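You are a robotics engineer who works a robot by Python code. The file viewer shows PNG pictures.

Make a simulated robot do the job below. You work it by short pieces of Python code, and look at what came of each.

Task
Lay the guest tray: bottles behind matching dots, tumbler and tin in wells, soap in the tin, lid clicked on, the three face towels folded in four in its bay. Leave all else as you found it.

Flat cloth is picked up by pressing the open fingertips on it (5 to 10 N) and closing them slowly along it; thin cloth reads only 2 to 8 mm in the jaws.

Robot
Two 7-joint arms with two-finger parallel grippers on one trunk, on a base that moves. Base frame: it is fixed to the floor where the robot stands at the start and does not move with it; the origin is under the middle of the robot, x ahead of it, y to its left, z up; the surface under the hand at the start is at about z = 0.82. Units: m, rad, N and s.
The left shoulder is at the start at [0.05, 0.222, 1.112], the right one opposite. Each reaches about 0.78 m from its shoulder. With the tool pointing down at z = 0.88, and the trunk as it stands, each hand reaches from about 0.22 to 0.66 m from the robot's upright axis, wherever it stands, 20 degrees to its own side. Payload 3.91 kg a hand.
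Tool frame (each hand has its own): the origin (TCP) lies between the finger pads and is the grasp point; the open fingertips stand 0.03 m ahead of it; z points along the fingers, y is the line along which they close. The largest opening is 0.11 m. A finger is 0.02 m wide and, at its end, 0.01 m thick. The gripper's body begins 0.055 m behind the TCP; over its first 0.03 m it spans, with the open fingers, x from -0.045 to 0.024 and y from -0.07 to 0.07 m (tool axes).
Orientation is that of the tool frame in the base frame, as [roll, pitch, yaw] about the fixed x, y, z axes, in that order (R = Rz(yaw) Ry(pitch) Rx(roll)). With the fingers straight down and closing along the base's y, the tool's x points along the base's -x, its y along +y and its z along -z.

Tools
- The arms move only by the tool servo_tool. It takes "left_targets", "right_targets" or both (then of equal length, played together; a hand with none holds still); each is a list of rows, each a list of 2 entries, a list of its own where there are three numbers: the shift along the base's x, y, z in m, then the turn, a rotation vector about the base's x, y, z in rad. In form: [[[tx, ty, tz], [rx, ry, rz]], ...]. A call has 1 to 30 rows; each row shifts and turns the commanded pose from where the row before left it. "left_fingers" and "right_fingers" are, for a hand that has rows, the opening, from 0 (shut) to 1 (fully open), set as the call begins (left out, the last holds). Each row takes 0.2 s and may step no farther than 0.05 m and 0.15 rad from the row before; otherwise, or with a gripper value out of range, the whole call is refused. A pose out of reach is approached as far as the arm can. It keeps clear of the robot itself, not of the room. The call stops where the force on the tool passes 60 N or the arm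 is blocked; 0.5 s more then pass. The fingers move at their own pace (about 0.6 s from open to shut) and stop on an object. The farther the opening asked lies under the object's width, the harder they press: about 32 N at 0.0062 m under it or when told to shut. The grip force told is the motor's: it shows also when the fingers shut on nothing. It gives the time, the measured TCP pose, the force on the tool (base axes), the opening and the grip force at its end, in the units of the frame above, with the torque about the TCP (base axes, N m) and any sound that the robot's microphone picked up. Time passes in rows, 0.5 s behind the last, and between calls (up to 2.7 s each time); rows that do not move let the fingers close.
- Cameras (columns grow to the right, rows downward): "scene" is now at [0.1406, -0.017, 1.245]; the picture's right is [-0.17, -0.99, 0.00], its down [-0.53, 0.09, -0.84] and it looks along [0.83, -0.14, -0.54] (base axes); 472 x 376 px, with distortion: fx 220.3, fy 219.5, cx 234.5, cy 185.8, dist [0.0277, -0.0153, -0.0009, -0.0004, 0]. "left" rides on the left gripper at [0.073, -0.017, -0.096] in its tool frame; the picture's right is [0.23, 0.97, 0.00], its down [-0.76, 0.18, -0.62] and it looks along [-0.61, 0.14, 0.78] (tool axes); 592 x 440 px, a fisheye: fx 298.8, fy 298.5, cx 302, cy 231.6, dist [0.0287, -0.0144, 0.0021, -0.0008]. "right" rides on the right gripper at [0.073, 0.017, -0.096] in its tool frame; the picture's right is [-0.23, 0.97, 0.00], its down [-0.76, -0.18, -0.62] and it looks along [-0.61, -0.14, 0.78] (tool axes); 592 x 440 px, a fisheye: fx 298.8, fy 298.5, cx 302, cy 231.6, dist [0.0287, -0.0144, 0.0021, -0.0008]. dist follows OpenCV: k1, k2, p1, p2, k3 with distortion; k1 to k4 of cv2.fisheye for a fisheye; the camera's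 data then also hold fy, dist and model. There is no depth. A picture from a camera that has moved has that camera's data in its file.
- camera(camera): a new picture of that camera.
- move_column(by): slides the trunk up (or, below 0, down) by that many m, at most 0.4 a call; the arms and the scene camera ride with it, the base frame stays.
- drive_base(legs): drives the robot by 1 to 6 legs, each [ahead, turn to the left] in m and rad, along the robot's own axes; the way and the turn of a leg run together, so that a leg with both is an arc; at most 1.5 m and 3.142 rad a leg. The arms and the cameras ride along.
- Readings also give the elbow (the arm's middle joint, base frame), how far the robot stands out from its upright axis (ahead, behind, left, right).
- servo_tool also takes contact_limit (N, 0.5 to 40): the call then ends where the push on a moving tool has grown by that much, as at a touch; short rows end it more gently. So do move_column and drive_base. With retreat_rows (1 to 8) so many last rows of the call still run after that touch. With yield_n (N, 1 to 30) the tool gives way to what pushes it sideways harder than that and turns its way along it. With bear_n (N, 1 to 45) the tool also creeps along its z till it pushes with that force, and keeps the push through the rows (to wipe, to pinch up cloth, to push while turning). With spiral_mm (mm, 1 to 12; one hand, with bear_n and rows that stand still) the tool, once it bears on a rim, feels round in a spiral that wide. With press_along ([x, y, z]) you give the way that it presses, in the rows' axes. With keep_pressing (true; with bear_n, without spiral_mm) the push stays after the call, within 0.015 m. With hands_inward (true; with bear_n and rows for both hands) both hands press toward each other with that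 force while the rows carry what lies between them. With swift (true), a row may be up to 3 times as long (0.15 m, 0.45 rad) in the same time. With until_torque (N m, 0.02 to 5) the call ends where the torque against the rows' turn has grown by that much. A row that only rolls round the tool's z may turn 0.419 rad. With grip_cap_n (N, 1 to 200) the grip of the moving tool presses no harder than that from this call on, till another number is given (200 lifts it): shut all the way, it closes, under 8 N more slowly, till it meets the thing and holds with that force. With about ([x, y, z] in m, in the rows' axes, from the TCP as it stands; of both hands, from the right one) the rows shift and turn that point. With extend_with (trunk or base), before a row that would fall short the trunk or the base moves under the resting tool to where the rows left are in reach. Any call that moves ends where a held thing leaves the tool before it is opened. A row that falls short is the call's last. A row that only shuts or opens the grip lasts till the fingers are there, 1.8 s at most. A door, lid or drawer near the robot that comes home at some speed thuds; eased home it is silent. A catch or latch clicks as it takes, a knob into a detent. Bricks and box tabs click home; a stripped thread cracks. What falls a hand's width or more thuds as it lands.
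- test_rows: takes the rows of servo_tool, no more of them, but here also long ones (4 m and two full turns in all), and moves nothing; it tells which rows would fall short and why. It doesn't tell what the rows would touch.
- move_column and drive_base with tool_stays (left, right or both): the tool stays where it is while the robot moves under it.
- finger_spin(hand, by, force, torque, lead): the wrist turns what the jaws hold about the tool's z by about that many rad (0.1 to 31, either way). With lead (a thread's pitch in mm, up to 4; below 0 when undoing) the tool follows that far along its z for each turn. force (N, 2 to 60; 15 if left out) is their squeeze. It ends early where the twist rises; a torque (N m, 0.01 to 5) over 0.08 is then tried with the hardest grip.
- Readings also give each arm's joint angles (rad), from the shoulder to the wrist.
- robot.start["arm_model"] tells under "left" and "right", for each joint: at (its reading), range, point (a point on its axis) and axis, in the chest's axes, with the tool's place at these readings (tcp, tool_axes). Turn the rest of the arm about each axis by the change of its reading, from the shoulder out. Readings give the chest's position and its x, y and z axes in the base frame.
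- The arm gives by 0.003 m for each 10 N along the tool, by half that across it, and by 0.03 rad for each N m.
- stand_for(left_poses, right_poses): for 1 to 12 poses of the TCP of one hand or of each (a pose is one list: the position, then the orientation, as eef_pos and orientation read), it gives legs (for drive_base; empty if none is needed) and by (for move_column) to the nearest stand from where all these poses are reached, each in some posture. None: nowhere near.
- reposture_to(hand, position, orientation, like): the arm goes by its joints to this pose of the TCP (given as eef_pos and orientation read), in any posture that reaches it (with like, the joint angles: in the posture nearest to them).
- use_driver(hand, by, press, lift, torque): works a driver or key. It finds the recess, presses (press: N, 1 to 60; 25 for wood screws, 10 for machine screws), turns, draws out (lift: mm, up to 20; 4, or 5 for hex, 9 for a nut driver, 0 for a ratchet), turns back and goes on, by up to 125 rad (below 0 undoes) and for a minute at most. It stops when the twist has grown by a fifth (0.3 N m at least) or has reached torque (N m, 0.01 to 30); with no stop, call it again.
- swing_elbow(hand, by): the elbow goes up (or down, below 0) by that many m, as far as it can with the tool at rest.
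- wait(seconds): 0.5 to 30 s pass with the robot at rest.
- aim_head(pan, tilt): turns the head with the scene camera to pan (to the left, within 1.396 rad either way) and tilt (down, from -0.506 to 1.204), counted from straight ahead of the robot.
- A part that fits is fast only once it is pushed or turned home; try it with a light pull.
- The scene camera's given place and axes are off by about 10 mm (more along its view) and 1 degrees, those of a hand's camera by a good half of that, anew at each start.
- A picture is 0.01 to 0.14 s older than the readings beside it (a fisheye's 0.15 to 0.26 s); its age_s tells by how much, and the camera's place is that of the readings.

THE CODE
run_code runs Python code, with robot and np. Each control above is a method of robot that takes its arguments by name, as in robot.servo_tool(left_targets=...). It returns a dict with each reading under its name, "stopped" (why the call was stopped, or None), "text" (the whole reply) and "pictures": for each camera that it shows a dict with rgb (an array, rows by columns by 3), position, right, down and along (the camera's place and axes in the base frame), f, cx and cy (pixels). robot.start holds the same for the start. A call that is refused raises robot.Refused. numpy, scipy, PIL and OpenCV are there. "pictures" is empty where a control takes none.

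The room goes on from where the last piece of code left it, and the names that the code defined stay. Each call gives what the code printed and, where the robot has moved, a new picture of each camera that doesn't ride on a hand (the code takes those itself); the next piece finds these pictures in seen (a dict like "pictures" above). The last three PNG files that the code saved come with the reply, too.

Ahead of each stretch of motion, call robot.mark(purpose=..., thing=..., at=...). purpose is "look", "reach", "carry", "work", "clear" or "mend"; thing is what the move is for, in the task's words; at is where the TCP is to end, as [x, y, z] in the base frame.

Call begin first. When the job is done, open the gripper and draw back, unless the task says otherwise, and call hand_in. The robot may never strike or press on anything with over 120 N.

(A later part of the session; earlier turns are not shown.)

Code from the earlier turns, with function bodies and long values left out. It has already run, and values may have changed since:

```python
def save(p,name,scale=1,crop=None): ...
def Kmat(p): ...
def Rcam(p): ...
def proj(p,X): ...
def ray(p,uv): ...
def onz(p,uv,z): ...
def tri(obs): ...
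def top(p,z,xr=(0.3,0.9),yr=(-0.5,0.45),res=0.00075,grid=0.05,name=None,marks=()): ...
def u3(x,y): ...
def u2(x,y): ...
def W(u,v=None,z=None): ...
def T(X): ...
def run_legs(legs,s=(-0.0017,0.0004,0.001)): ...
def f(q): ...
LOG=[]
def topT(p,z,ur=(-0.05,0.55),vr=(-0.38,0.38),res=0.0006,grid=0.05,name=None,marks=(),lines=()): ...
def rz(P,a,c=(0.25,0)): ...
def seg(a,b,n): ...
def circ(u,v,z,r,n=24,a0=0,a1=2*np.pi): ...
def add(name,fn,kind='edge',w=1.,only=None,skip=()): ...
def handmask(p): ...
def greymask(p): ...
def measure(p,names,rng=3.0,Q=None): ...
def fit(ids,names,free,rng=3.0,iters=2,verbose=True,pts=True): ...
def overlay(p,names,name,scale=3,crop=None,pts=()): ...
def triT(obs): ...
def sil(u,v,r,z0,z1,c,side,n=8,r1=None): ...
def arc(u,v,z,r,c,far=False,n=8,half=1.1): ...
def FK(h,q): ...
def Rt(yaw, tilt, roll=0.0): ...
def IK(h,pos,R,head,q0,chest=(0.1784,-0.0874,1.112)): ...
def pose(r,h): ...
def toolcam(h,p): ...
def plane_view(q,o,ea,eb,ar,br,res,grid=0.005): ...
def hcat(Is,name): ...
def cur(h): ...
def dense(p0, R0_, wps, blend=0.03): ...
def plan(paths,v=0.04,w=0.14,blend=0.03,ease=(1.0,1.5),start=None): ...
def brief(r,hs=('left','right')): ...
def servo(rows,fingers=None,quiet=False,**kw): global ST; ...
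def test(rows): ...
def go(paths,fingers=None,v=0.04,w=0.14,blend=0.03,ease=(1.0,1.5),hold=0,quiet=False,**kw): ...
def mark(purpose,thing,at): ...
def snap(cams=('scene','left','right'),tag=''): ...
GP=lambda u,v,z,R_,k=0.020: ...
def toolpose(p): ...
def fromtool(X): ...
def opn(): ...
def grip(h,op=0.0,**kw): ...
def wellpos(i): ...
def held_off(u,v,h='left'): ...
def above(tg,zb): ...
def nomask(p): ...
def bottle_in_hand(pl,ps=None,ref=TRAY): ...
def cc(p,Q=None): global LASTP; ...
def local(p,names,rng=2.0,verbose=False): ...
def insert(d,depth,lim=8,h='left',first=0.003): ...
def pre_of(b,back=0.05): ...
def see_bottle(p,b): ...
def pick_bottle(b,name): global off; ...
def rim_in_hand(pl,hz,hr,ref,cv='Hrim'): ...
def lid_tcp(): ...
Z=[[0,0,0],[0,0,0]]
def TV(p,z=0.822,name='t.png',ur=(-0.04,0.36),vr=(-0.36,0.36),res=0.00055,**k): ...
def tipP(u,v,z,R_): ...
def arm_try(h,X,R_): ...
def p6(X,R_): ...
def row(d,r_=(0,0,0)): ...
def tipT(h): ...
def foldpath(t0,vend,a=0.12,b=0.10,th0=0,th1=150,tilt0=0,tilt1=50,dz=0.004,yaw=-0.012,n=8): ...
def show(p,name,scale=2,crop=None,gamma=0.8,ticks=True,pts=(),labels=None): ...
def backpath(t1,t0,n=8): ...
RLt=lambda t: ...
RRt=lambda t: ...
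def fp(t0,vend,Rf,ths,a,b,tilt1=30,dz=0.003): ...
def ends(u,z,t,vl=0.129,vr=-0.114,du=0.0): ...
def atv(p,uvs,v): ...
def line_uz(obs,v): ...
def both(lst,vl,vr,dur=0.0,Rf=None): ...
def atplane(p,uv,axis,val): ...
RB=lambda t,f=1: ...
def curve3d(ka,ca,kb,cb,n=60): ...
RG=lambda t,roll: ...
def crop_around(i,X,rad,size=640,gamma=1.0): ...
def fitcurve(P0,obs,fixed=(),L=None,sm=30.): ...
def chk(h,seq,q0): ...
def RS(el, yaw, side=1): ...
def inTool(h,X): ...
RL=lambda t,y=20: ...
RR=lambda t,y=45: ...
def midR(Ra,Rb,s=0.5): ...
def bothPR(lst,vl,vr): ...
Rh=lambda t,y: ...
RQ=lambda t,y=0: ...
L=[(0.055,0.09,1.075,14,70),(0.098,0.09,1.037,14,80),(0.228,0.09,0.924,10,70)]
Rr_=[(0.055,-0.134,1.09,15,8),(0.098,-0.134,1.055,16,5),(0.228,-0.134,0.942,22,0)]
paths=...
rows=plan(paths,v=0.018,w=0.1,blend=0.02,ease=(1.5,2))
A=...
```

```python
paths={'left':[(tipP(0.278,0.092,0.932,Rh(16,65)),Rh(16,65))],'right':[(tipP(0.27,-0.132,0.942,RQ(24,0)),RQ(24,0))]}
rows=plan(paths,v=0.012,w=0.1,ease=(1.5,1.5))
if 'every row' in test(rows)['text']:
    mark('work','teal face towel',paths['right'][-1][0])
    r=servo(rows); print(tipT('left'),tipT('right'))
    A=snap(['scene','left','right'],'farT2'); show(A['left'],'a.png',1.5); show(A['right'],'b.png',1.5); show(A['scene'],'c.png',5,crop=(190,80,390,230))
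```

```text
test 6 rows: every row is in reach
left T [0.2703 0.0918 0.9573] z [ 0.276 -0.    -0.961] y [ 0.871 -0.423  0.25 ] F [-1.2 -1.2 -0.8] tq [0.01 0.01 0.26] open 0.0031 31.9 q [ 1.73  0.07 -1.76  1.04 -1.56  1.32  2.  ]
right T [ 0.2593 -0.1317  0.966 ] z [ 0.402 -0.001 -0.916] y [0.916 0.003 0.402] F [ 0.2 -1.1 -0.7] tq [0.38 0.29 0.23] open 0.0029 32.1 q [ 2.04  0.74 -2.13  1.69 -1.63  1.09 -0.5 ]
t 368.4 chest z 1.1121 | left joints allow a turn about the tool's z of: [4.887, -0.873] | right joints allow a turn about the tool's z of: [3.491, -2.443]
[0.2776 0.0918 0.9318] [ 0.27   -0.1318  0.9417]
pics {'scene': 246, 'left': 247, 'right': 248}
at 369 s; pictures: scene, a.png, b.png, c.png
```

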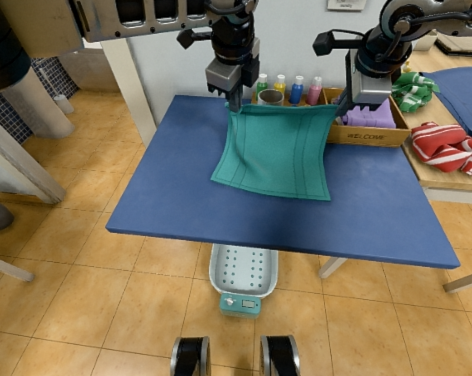

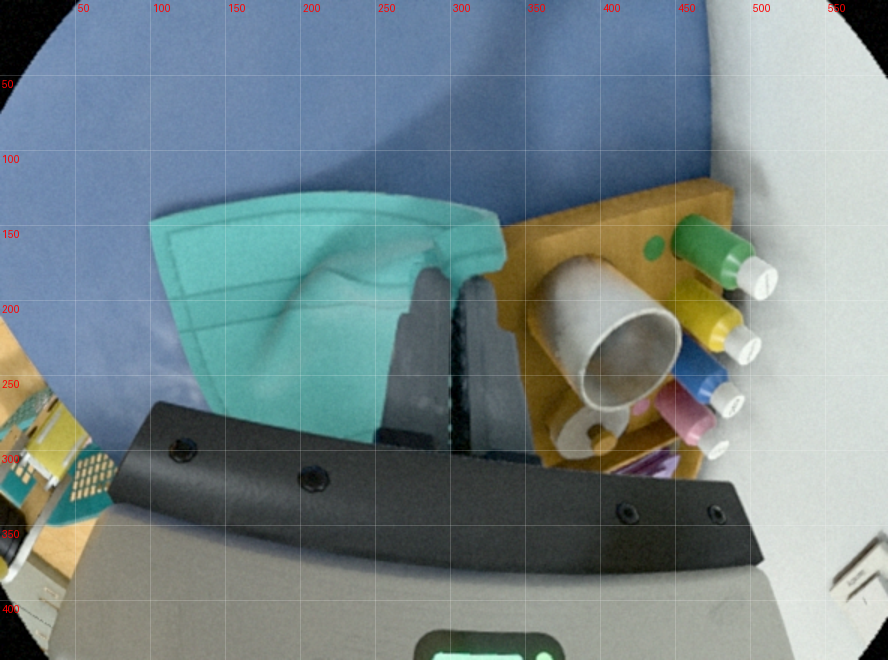

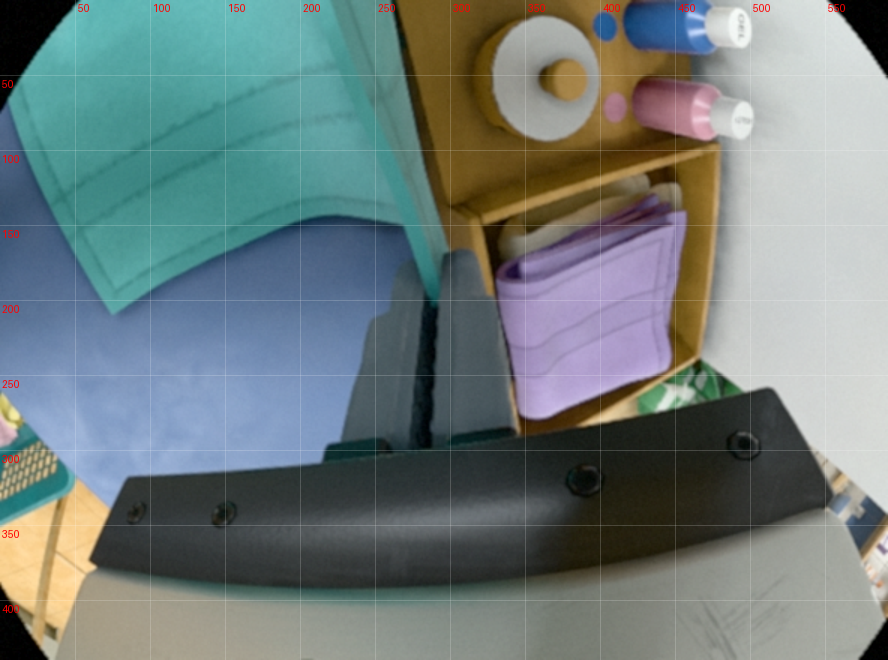

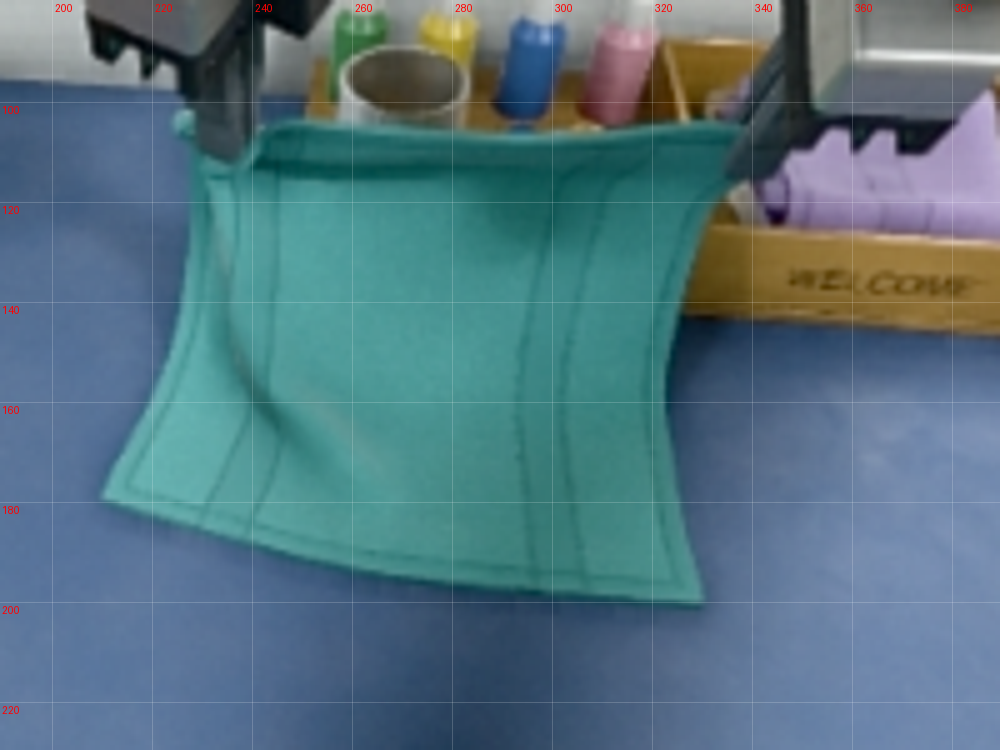

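```python
print('E',triT([(246,(210,179.3)),(247,(99.5,146))]))
print('H',triT([(246,(330.5,200.5)),(248,(74,210))]))
print(atplane(LOG[246],np.array([[210,179.3],[240,187.5],[270,194.5],[300,198.5],[330.5,200.5]]),2,0.826).round(4))
print('left hem',atplane(LOG[247],np.array([[130,138],[165,131],[200,127]]),2,0.828).round(4))
print('right hem',atplane(LOG[248],np.array([[110,186],[150,166],[185,151]]),2,0.828).round(4))
show(LOG[247],'a.png',8,crop=(240,110,360,230),gamma=0.7); show(LOG[244],'b.png',8,crop=(240,110,360,230),gamma=0.7)
```

```text
E (array([0.1491, 0.1365, 0.8256]), [[-0.2, 0.0], [0.3, 0.3]])
H (array([ 0.1158, -0.1279,  0.8271]), [[0.1, -0.0], [-0.0, -0.1]])
[[ 0.1489  0.136   0.826 ]
 [ 0.132   0.0655  0.826 ]
 [ 0.1194 -0.001   0.826 ]
 [ 0.1153 -0.0647  0.826 ]
 [ 0.1165 -0.1283  0.826 ]]
left hem [[0.1769 0.1324 0.828 ]
 [0.2053 0.1264 0.828 ]
 [0.232  0.1192 0.828 ]]
right hem [[ 0.1557 -0.1249  0.828 ]
 [ 0.193  -0.1251  0.828 ]
 [ 0.2232 -0.126   0.828 ]]
at 369 s; pictures: a.png, b.png
```

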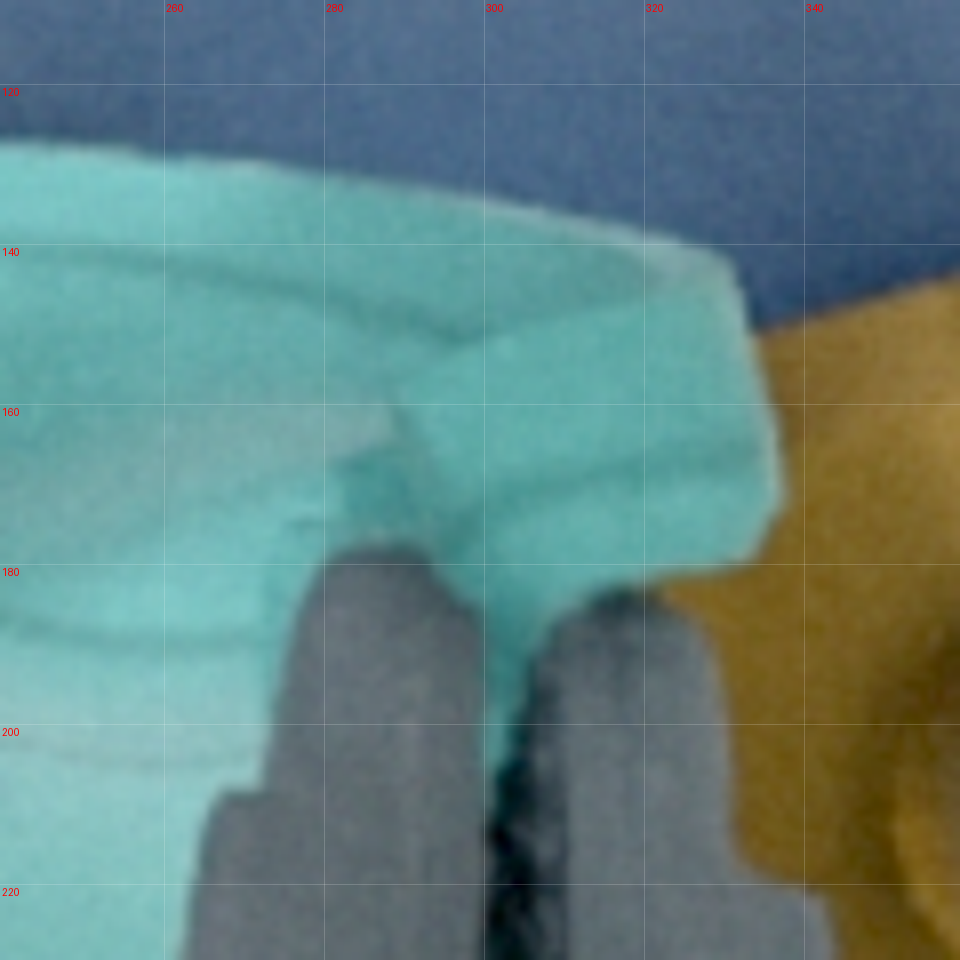

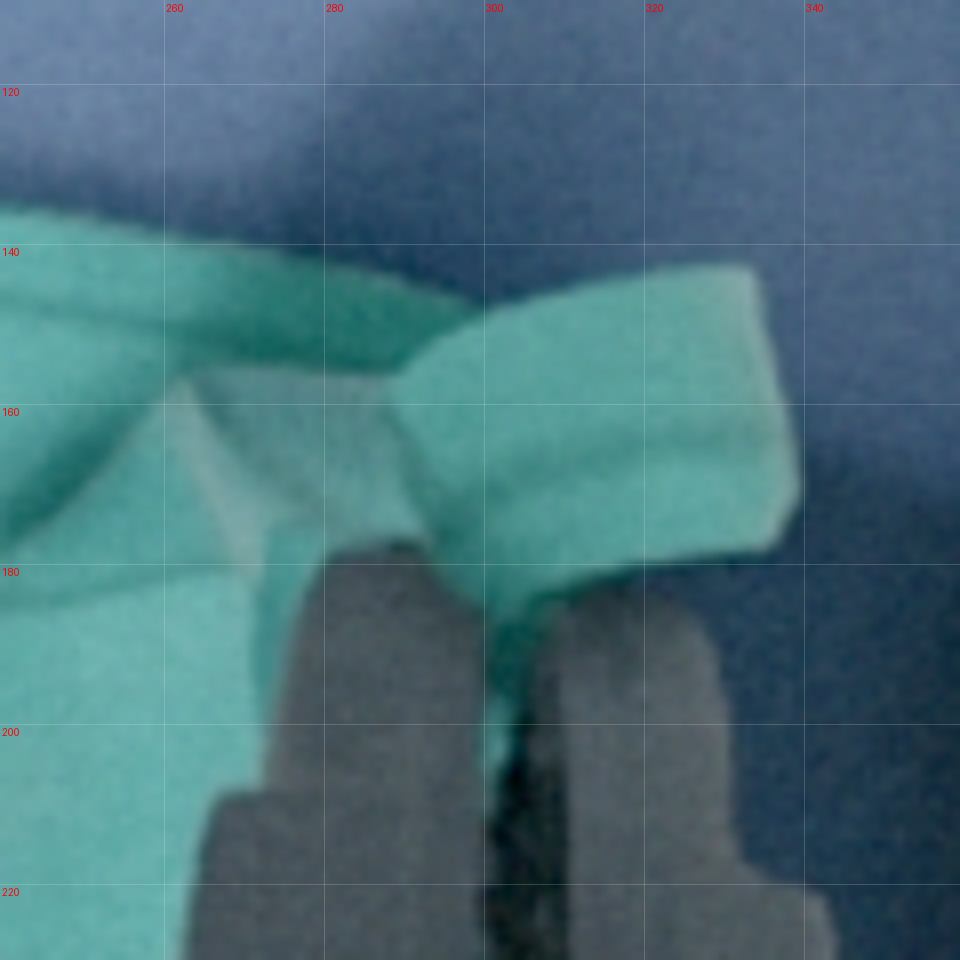

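```python
L=[(0.255,0.096,0.925,12,58),(0.215,0.100,0.896,7,49),(0.188,0.102,0.863,2,42),(0.173,0.103,0.838,0,38)]
Rr_=[(0.235,-0.128,0.938,28,1),(0.185,-0.125,0.906,34,2),(0.15,-0.123,0.867,39,3),(0.133,-0.1225,0.841,42,3)]
paths={'left':[(tipP(u,v,z,Rh(t,y)),Rh(t,y)) for u,v,z,t,y in L],'right':[(tipP(u,v,z,RQ(t,y)),RQ(t,y)) for u,v,z,t,y in Rr_]}
rows=plan(paths,v=0.016,w=0.1,blend=0.02,ease=(1.5,2))
if 'every row' in test(rows)['text']:
    mark('work','teal face towel',paths['right'][-1][0])
    r=servo(rows); print(tipT('left'),tipT('right'))
    A=snap(['scene','left','right'],'retT'); show(A['left'],'a.png',1.5); show(A['right'],'b.png',1.5); show(A['scene'],'c.png',5,crop=(190,80,390,230))
```

```text
test 14 rows: every row is in reach
left T [0.1727 0.1027 0.8649] z [ 0.007  0.006 -1.   ] y [ 0.618 -0.786 -0.   ] F [ 0.7 -2.3 -1. ] tq [0.2  0.03 0.15] open 0.0031 31.8 q [ 1.6   0.2  -1.81  1.34 -1.5   1.35  1.68]
right T [ 0.1151 -0.1239  0.861 ] z [ 0.669  0.035 -0.742] y [0.741 0.034 0.67 ] F [ 1.2 -1.5  2.4] tq [0.35 0.64 0.2 ] open 0.0029 33.0 q [ 1.68  0.95 -2.2   2.39 -2.72  1.27  0.28]
t 371.7 chest z 1.1131 | left joints allow a turn about the tool's z of: [4.538, -1.396] | right joints allow a turn about the tool's z of: [3.316, -3.491]
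[0.1729 0.1029 0.8384] [ 0.1329 -0.1229  0.8413]
pics {'scene': 249, 'left': 250, 'right': 251}
at 372 s; pictures: scene, a.png, b.png, c.png
```

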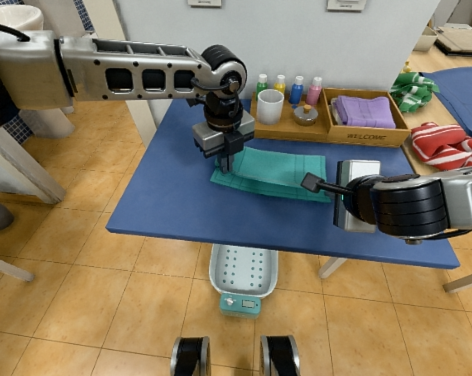

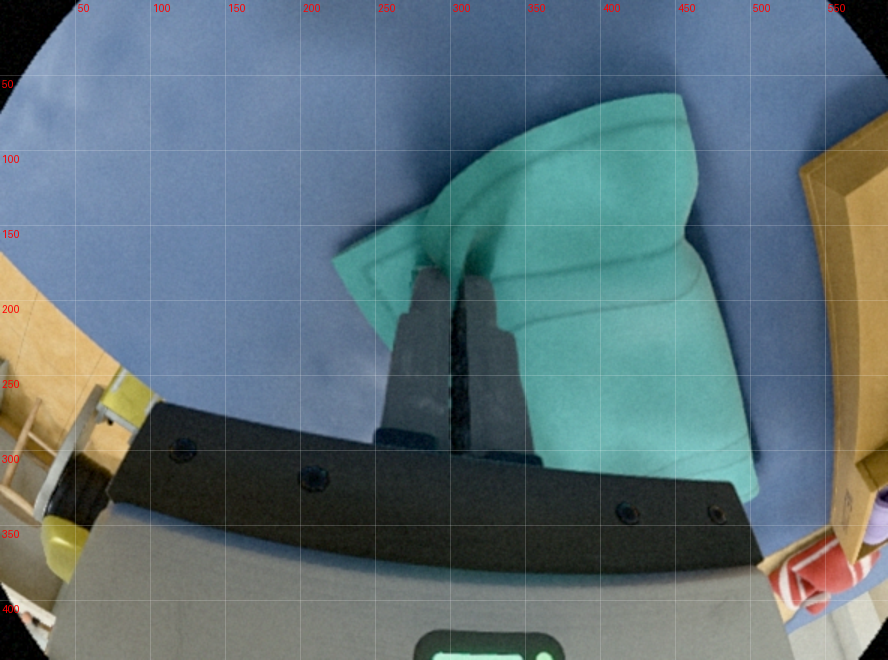

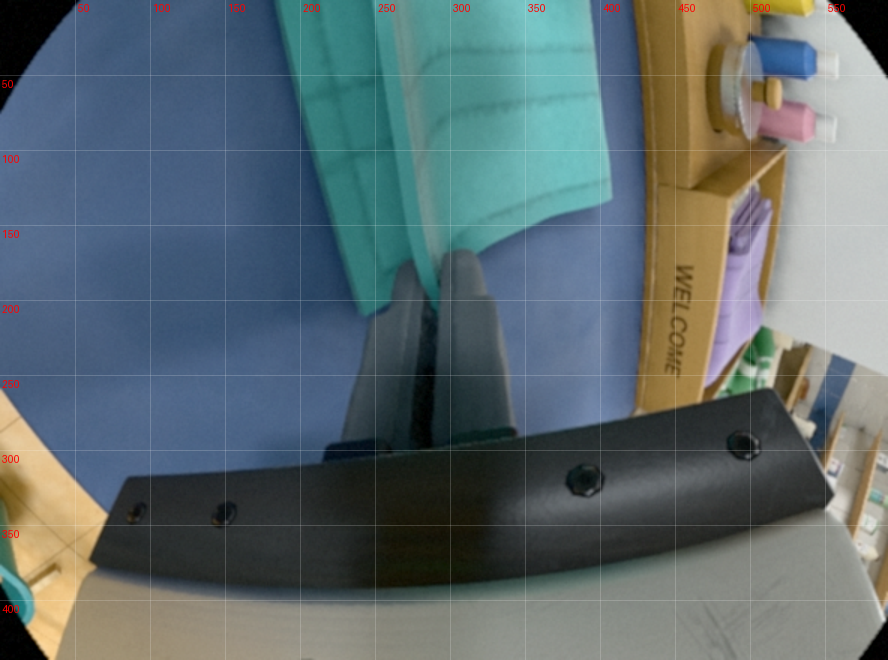

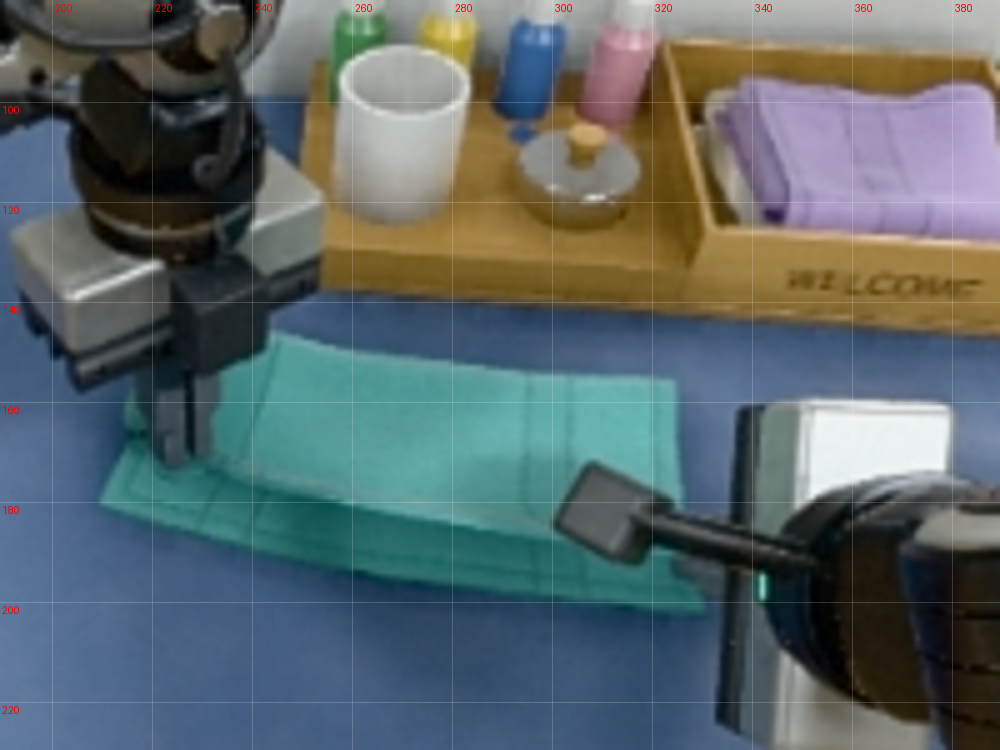

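```python
import inspect
print(tipT('left'),tipT('right'))
```

```text
[0.1729 0.1029 0.8384] [ 0.1329 -0.1229  0.8413]
at 372 s; pictures: none, as the robot has not moved
```

```python
A=snap(tag='teal fold1 hold')
show(A['scene'],'a.png',scale=3.6,crop=(100,100,420,376))
show(A['left'],'b.png',scale=2)
show(A['right'],'c.png',scale=2)
```

```text
pics {'scene': 252, 'left': 253, 'right': 254}
at 372 s; pictures: a.png, b.png, c.png
```

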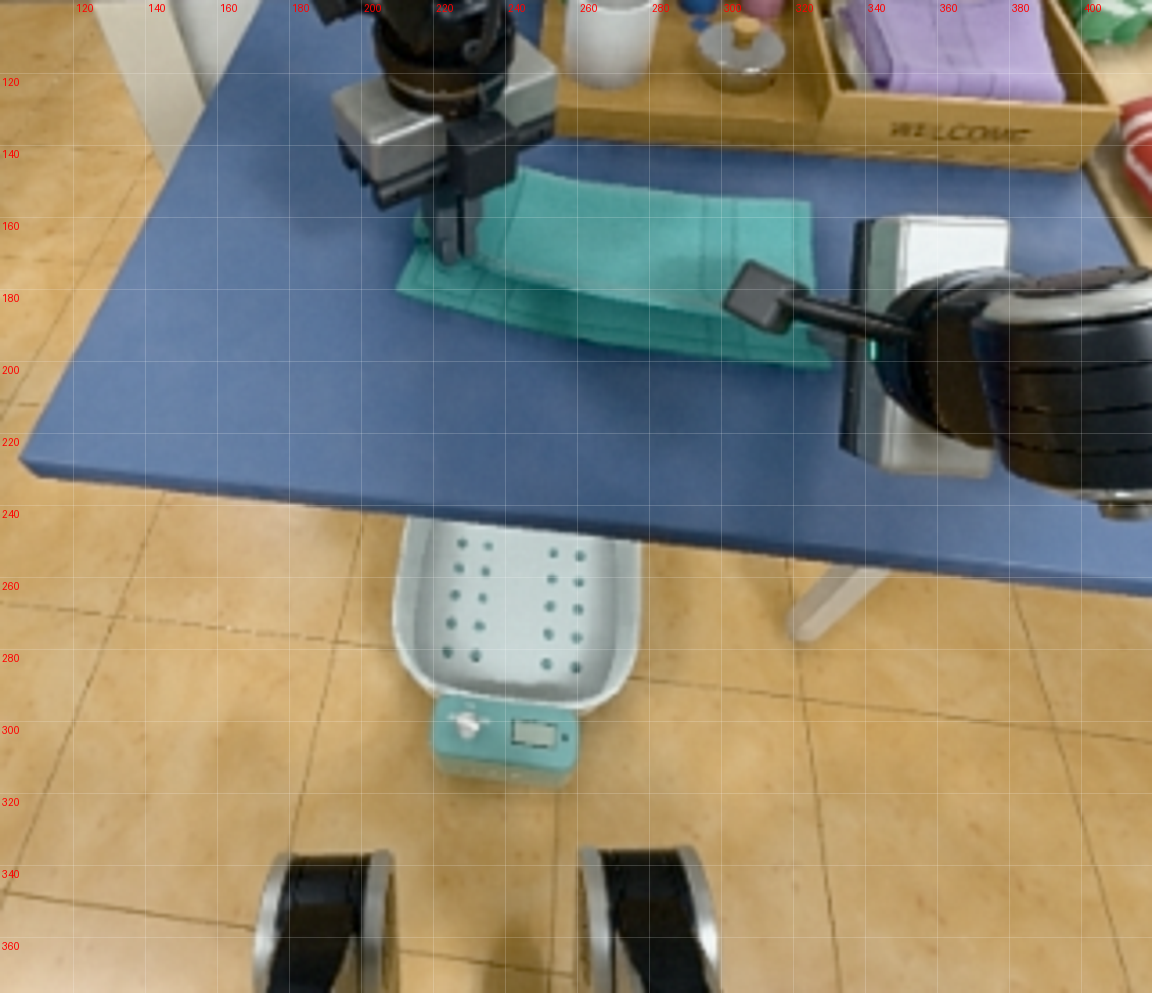

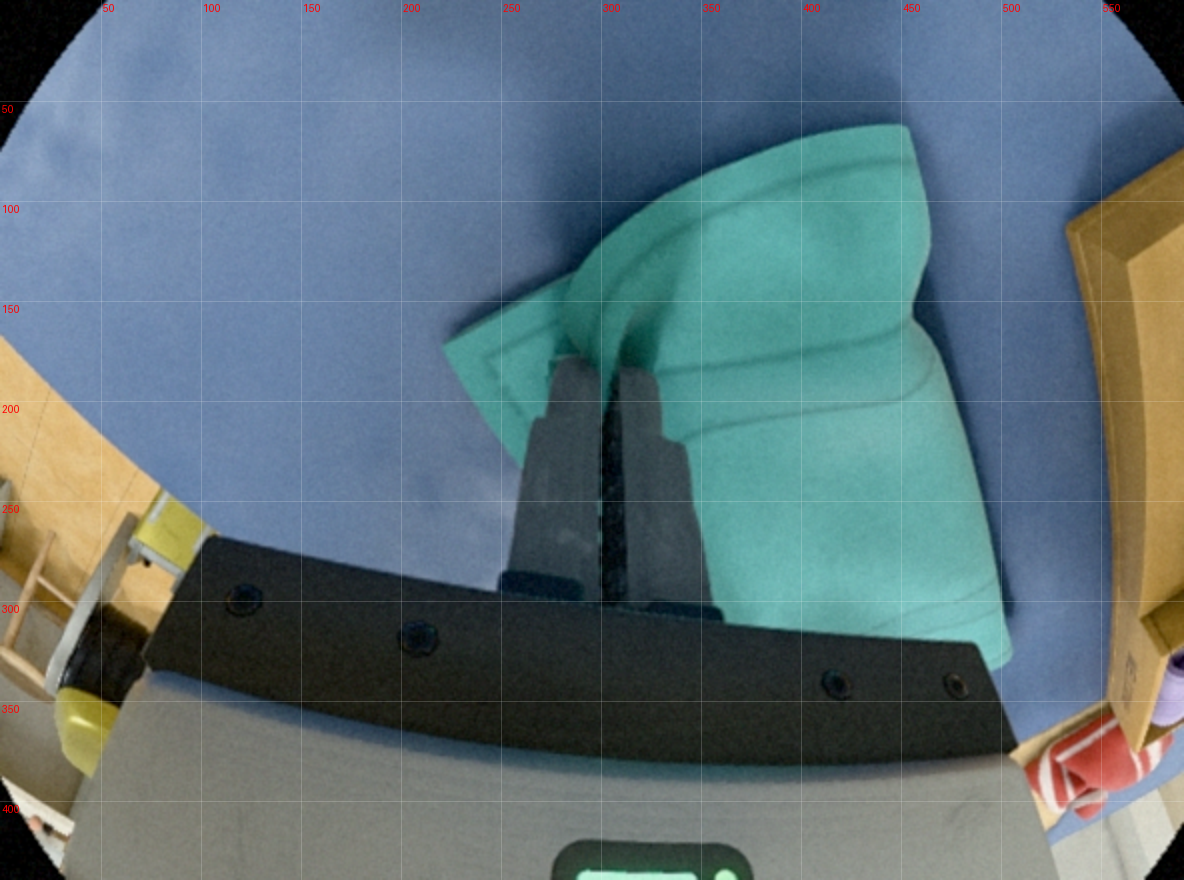

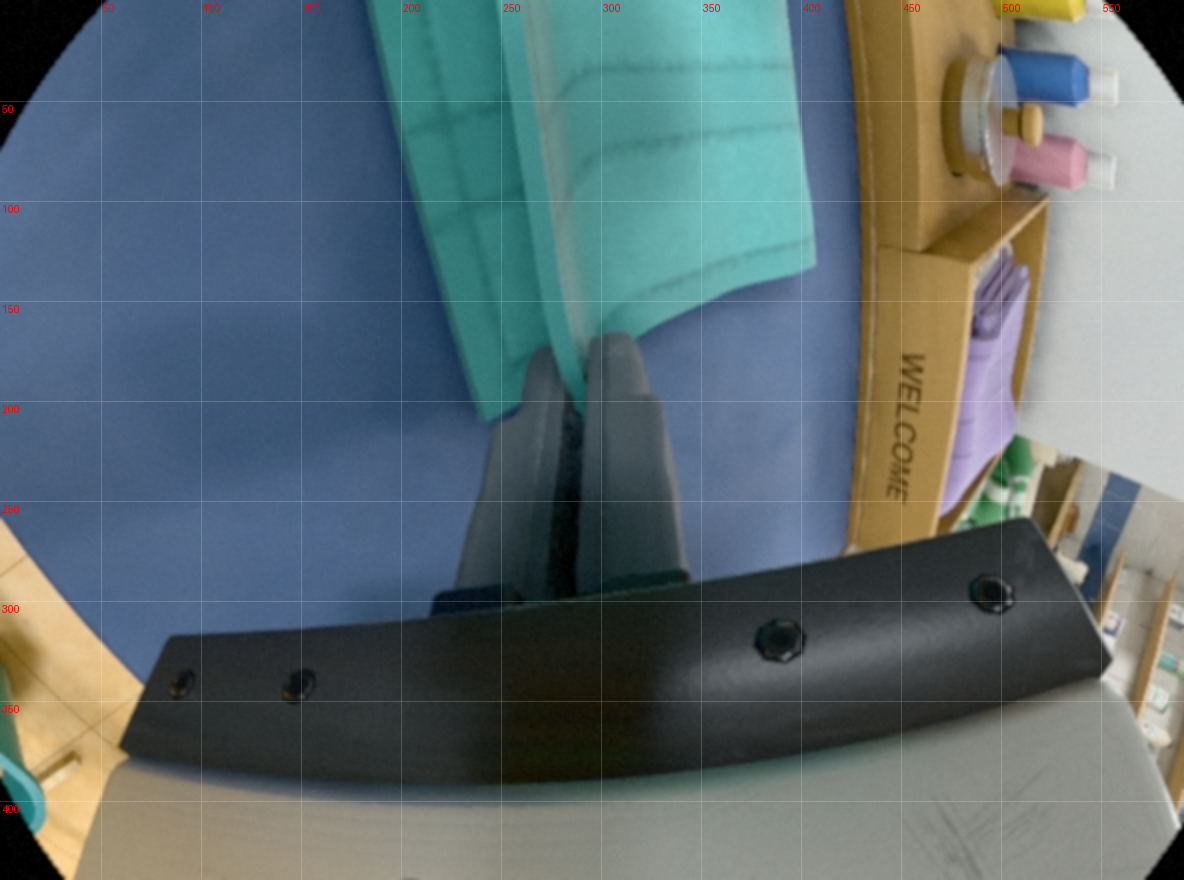

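```python
show(A['scene'],'a.png',scale=8,crop=(200,135,345,215),gamma=0.9)
TV(A['scene'],0.822,'b.png',ur=(0.05,0.34),vr=(-0.2,0.2),res=0.00035)
show(A['left'],'c.png',scale=6,crop=(210,100,390,260))
```

```text
at 372 s; pictures: a.png, b.png, c.png
```

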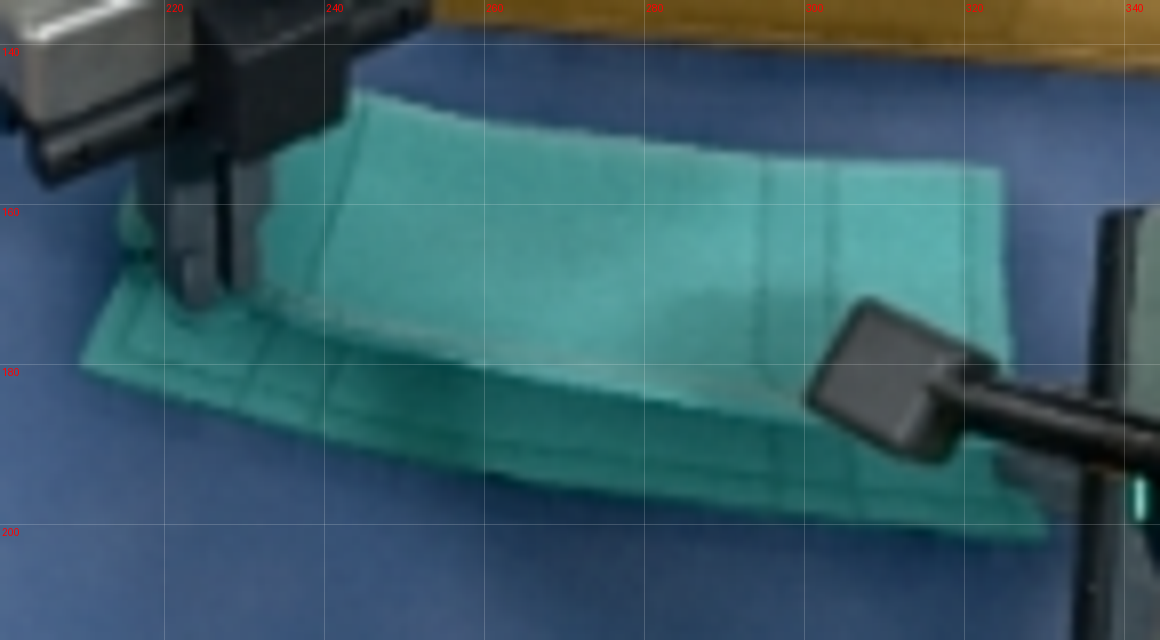

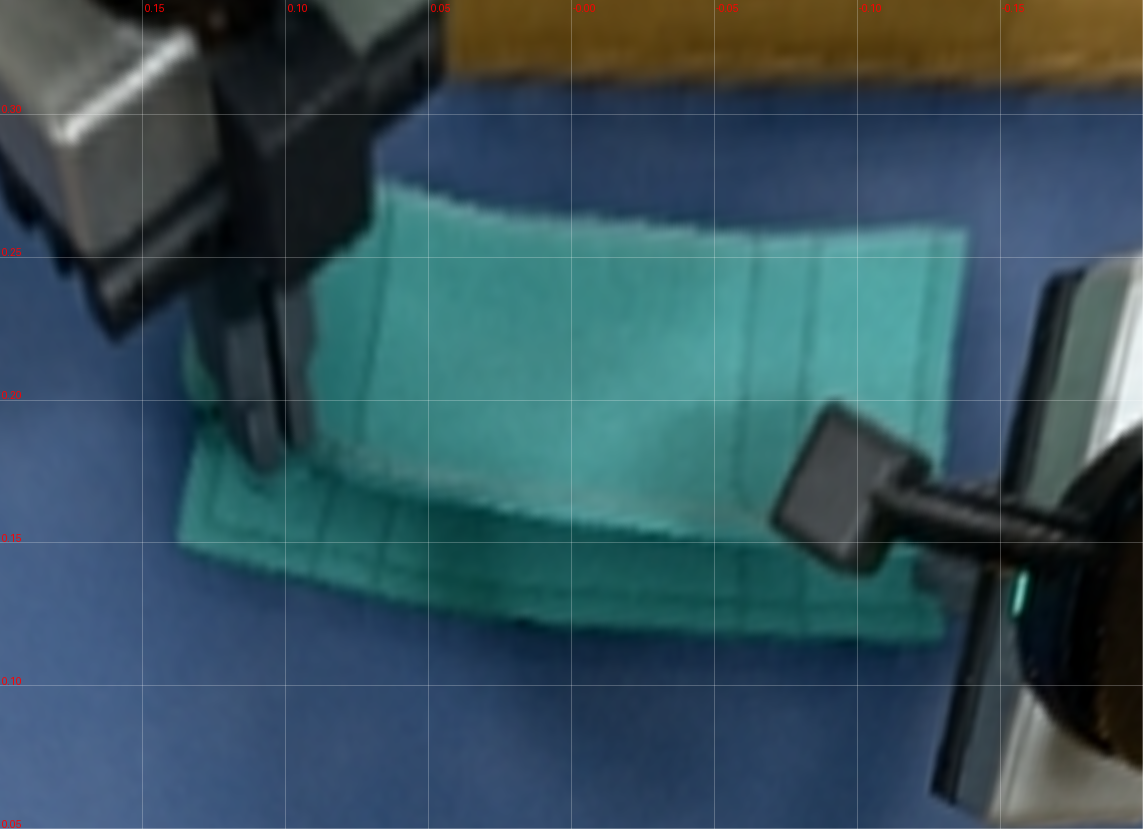

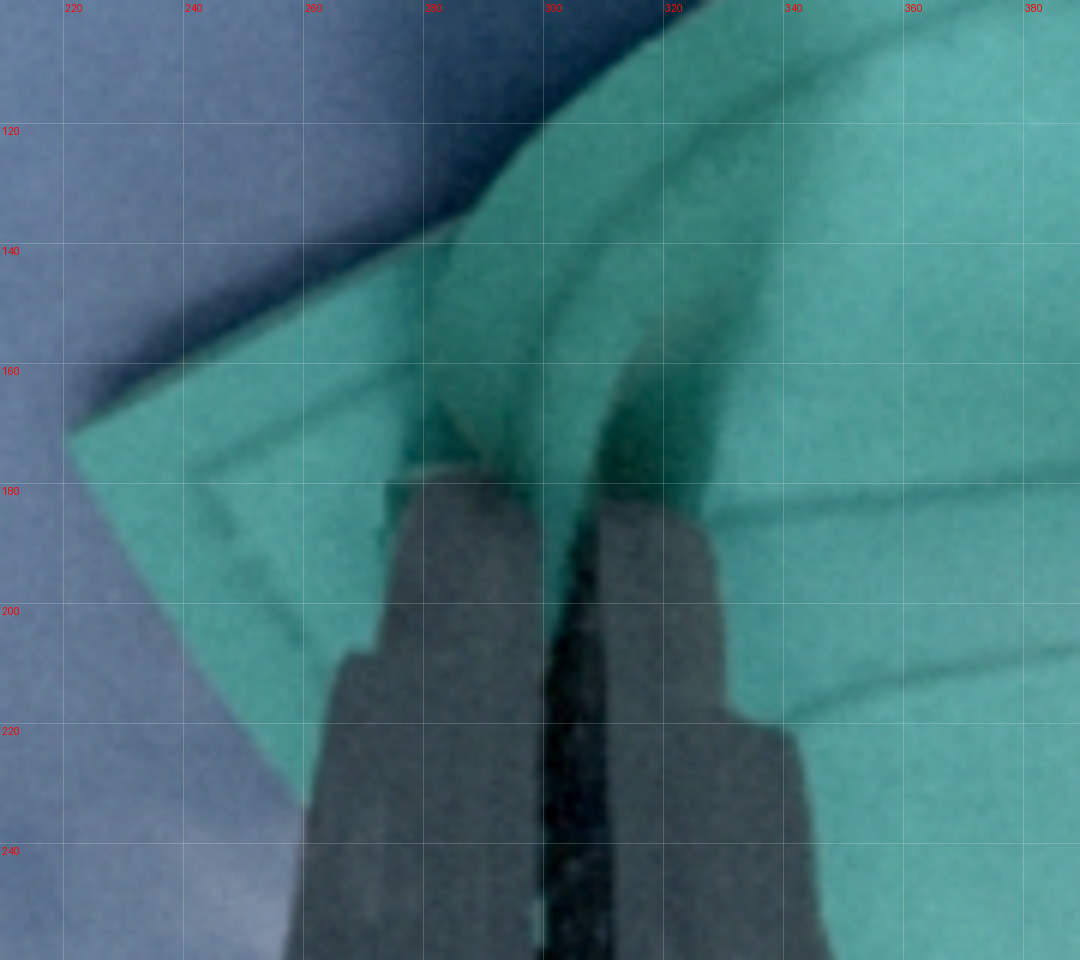

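```python
show(A['right'],'c.png',scale=4,crop=(170,0,420,240))
print(curve3d(252,[(290,186.3),(296,187),(300,187.8)],254,[(250,0),(257,60),(262,105),(267,140),(277,182)]).round(4))
print(triT([(252,(324.8,155.7)),(254,(407,132))]))
print(triT([(252,(330.5,202)),(254,(241,210))]))
print(triT([(252,(209.3,180)),(253,(220,171.5))]))
print(triT([(252,(324.8,155.7)),(253,(505,330))]))
print(atplane(A['left'],np.array([(453,63),(464,120),(456,158),(470,175),(490,250),(500,300),(505,330)],float),2,0.832).round(3))
print(atplane(A['left'],np.array([(274,180),(290,177),(281,150),(290,132),(330,100),(400,72),(453,63)],float),2,0.836).round(3))
```

```text
[[ 0.1278 -0.0398  0.8502  0.3   ]
 [ 0.1233 -0.0509  0.855   0.6   ]
 [ 0.1205 -0.0582  0.8573  0.6   ]]
(array([ 0.2476, -0.1336,  0.8327]), [[-0.1, -0.0], [-0.0, 0.3]])
(array([ 0.109 , -0.1249,  0.831 ]), [[-0.5, 0.3], [1.7, 1.4]])
(array([0.1467, 0.1374, 0.8269]), [[-0.1, 0.0], [0.2, 0.1]])
(array([ 0.2387, -0.13  ,  0.8414]), [[0.1, -0.2], [-0.4, -0.2]])
[[ 0.274  0.114  0.832]
 [ 0.266  0.086  0.832]
 [ 0.252  0.068  0.832]
 [ 0.256  0.053  0.832]
 [ 0.25  -0.015  0.832]
 [ 0.245 -0.087  0.832]
 [ 0.24  -0.153  0.832]]
[[0.169 0.118 0.836]
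 [0.177 0.114 0.836]
 [0.183 0.128 0.836]
 [0.192 0.132 0.836]
 [0.215 0.133 0.836]
 [0.248 0.126 0.836]
 [0.272 0.116 0.836]]
at 372 s; pictures: c.png
```

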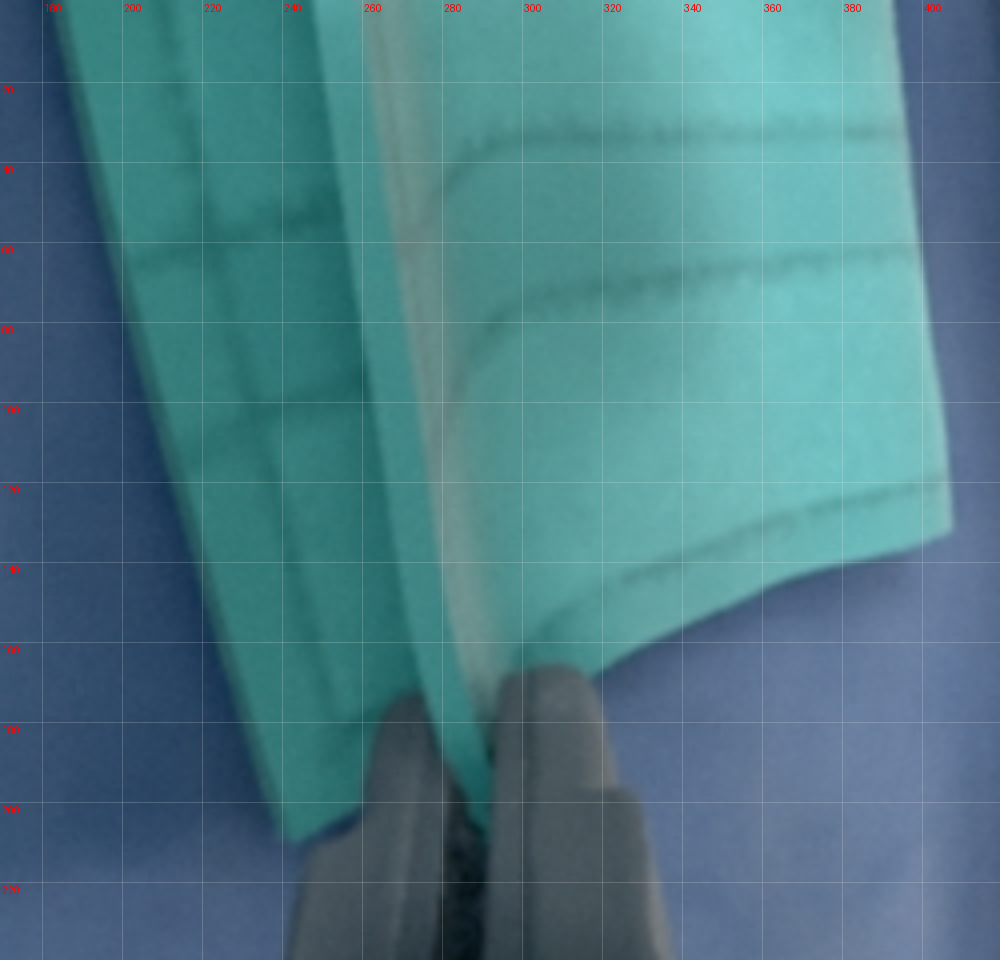

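```python
pl,Rl=cur('left'); pr,Rr=cur('right')
mark('clear','teal face towel',tipP(0.10,-0.13,0.895,Rr))
r=servo({'left':[Z]*3,'right':[Z]*3},{'left':0.028,'right':0.018},quiet=True)
tl=tipT('left'); tr=tipT('right'); print(tl,tr)
r=go({'left':[(tipP(tl[0]-0.002,tl[1]+0.002,0.862,Rl),Rl),(tipP(0.16,0.125,0.895,Rl),Rl),(tipP(0.15,0.16,0.915,Rl),Rl)],
      'right':[(tipP(tr[0]-0.026,tr[1]-0.002,tr[2]+0.007,Rr),Rr),(tipP(tr[0]-0.033,tr[1]-0.005,0.872,Rr),Rr),(tipP(0.10,-0.13,0.895,Rr),Rr)]},v=0.012,blend=0.01)
A=snap(tag='teal fold1 released')
show(A['scene'],'a.png',scale=7,crop=(190,125,355,220),gamma=0.9)
show(A['left'],'b.png',scale=2)
show(A['right'],'c.png',scale=2)
```

```text
[0.1731 0.1033 0.8384] [ 0.1331 -0.123   0.8413]
left T [0.1647 0.1162 0.9079] z [ 0.007  0.006 -1.   ] y [ 0.618 -0.786 -0.   ] F [-0.3 -1.9 -0.3] tq [ 0.06 -0.05  0.03] open 0.0281 0.0 q [ 1.67  0.26 -1.77  1.43 -1.46  1.42  1.7 ]
right T [ 0.0881 -0.1265  0.8765] z [ 0.669  0.035 -0.742] y [0.741 0.034 0.67 ] F [-0.4 -1.8  1. ] tq [0.21 0.31 0.13] open 0.0177 0.1 q [ 1.7   0.99 -2.19  2.51 -2.71  1.35  0.29]
t 374.2 chest z 1.1131 | right hand out of reach, approached as far as the arm can: row 5 (row 5: joint 4 at its end (1 is at the shoulder); short by 0.007 m and 0.0 rad) | left joints allow a turn about the tool's z of: [4.538, -1.571] | right joints allow a turn about the tool's z of: [3.316, -3.491]
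pics {'scene': 255, 'left': 256, 'right': 257}
at 374 s; pictures: scene, a.png, b.png, c.png
```

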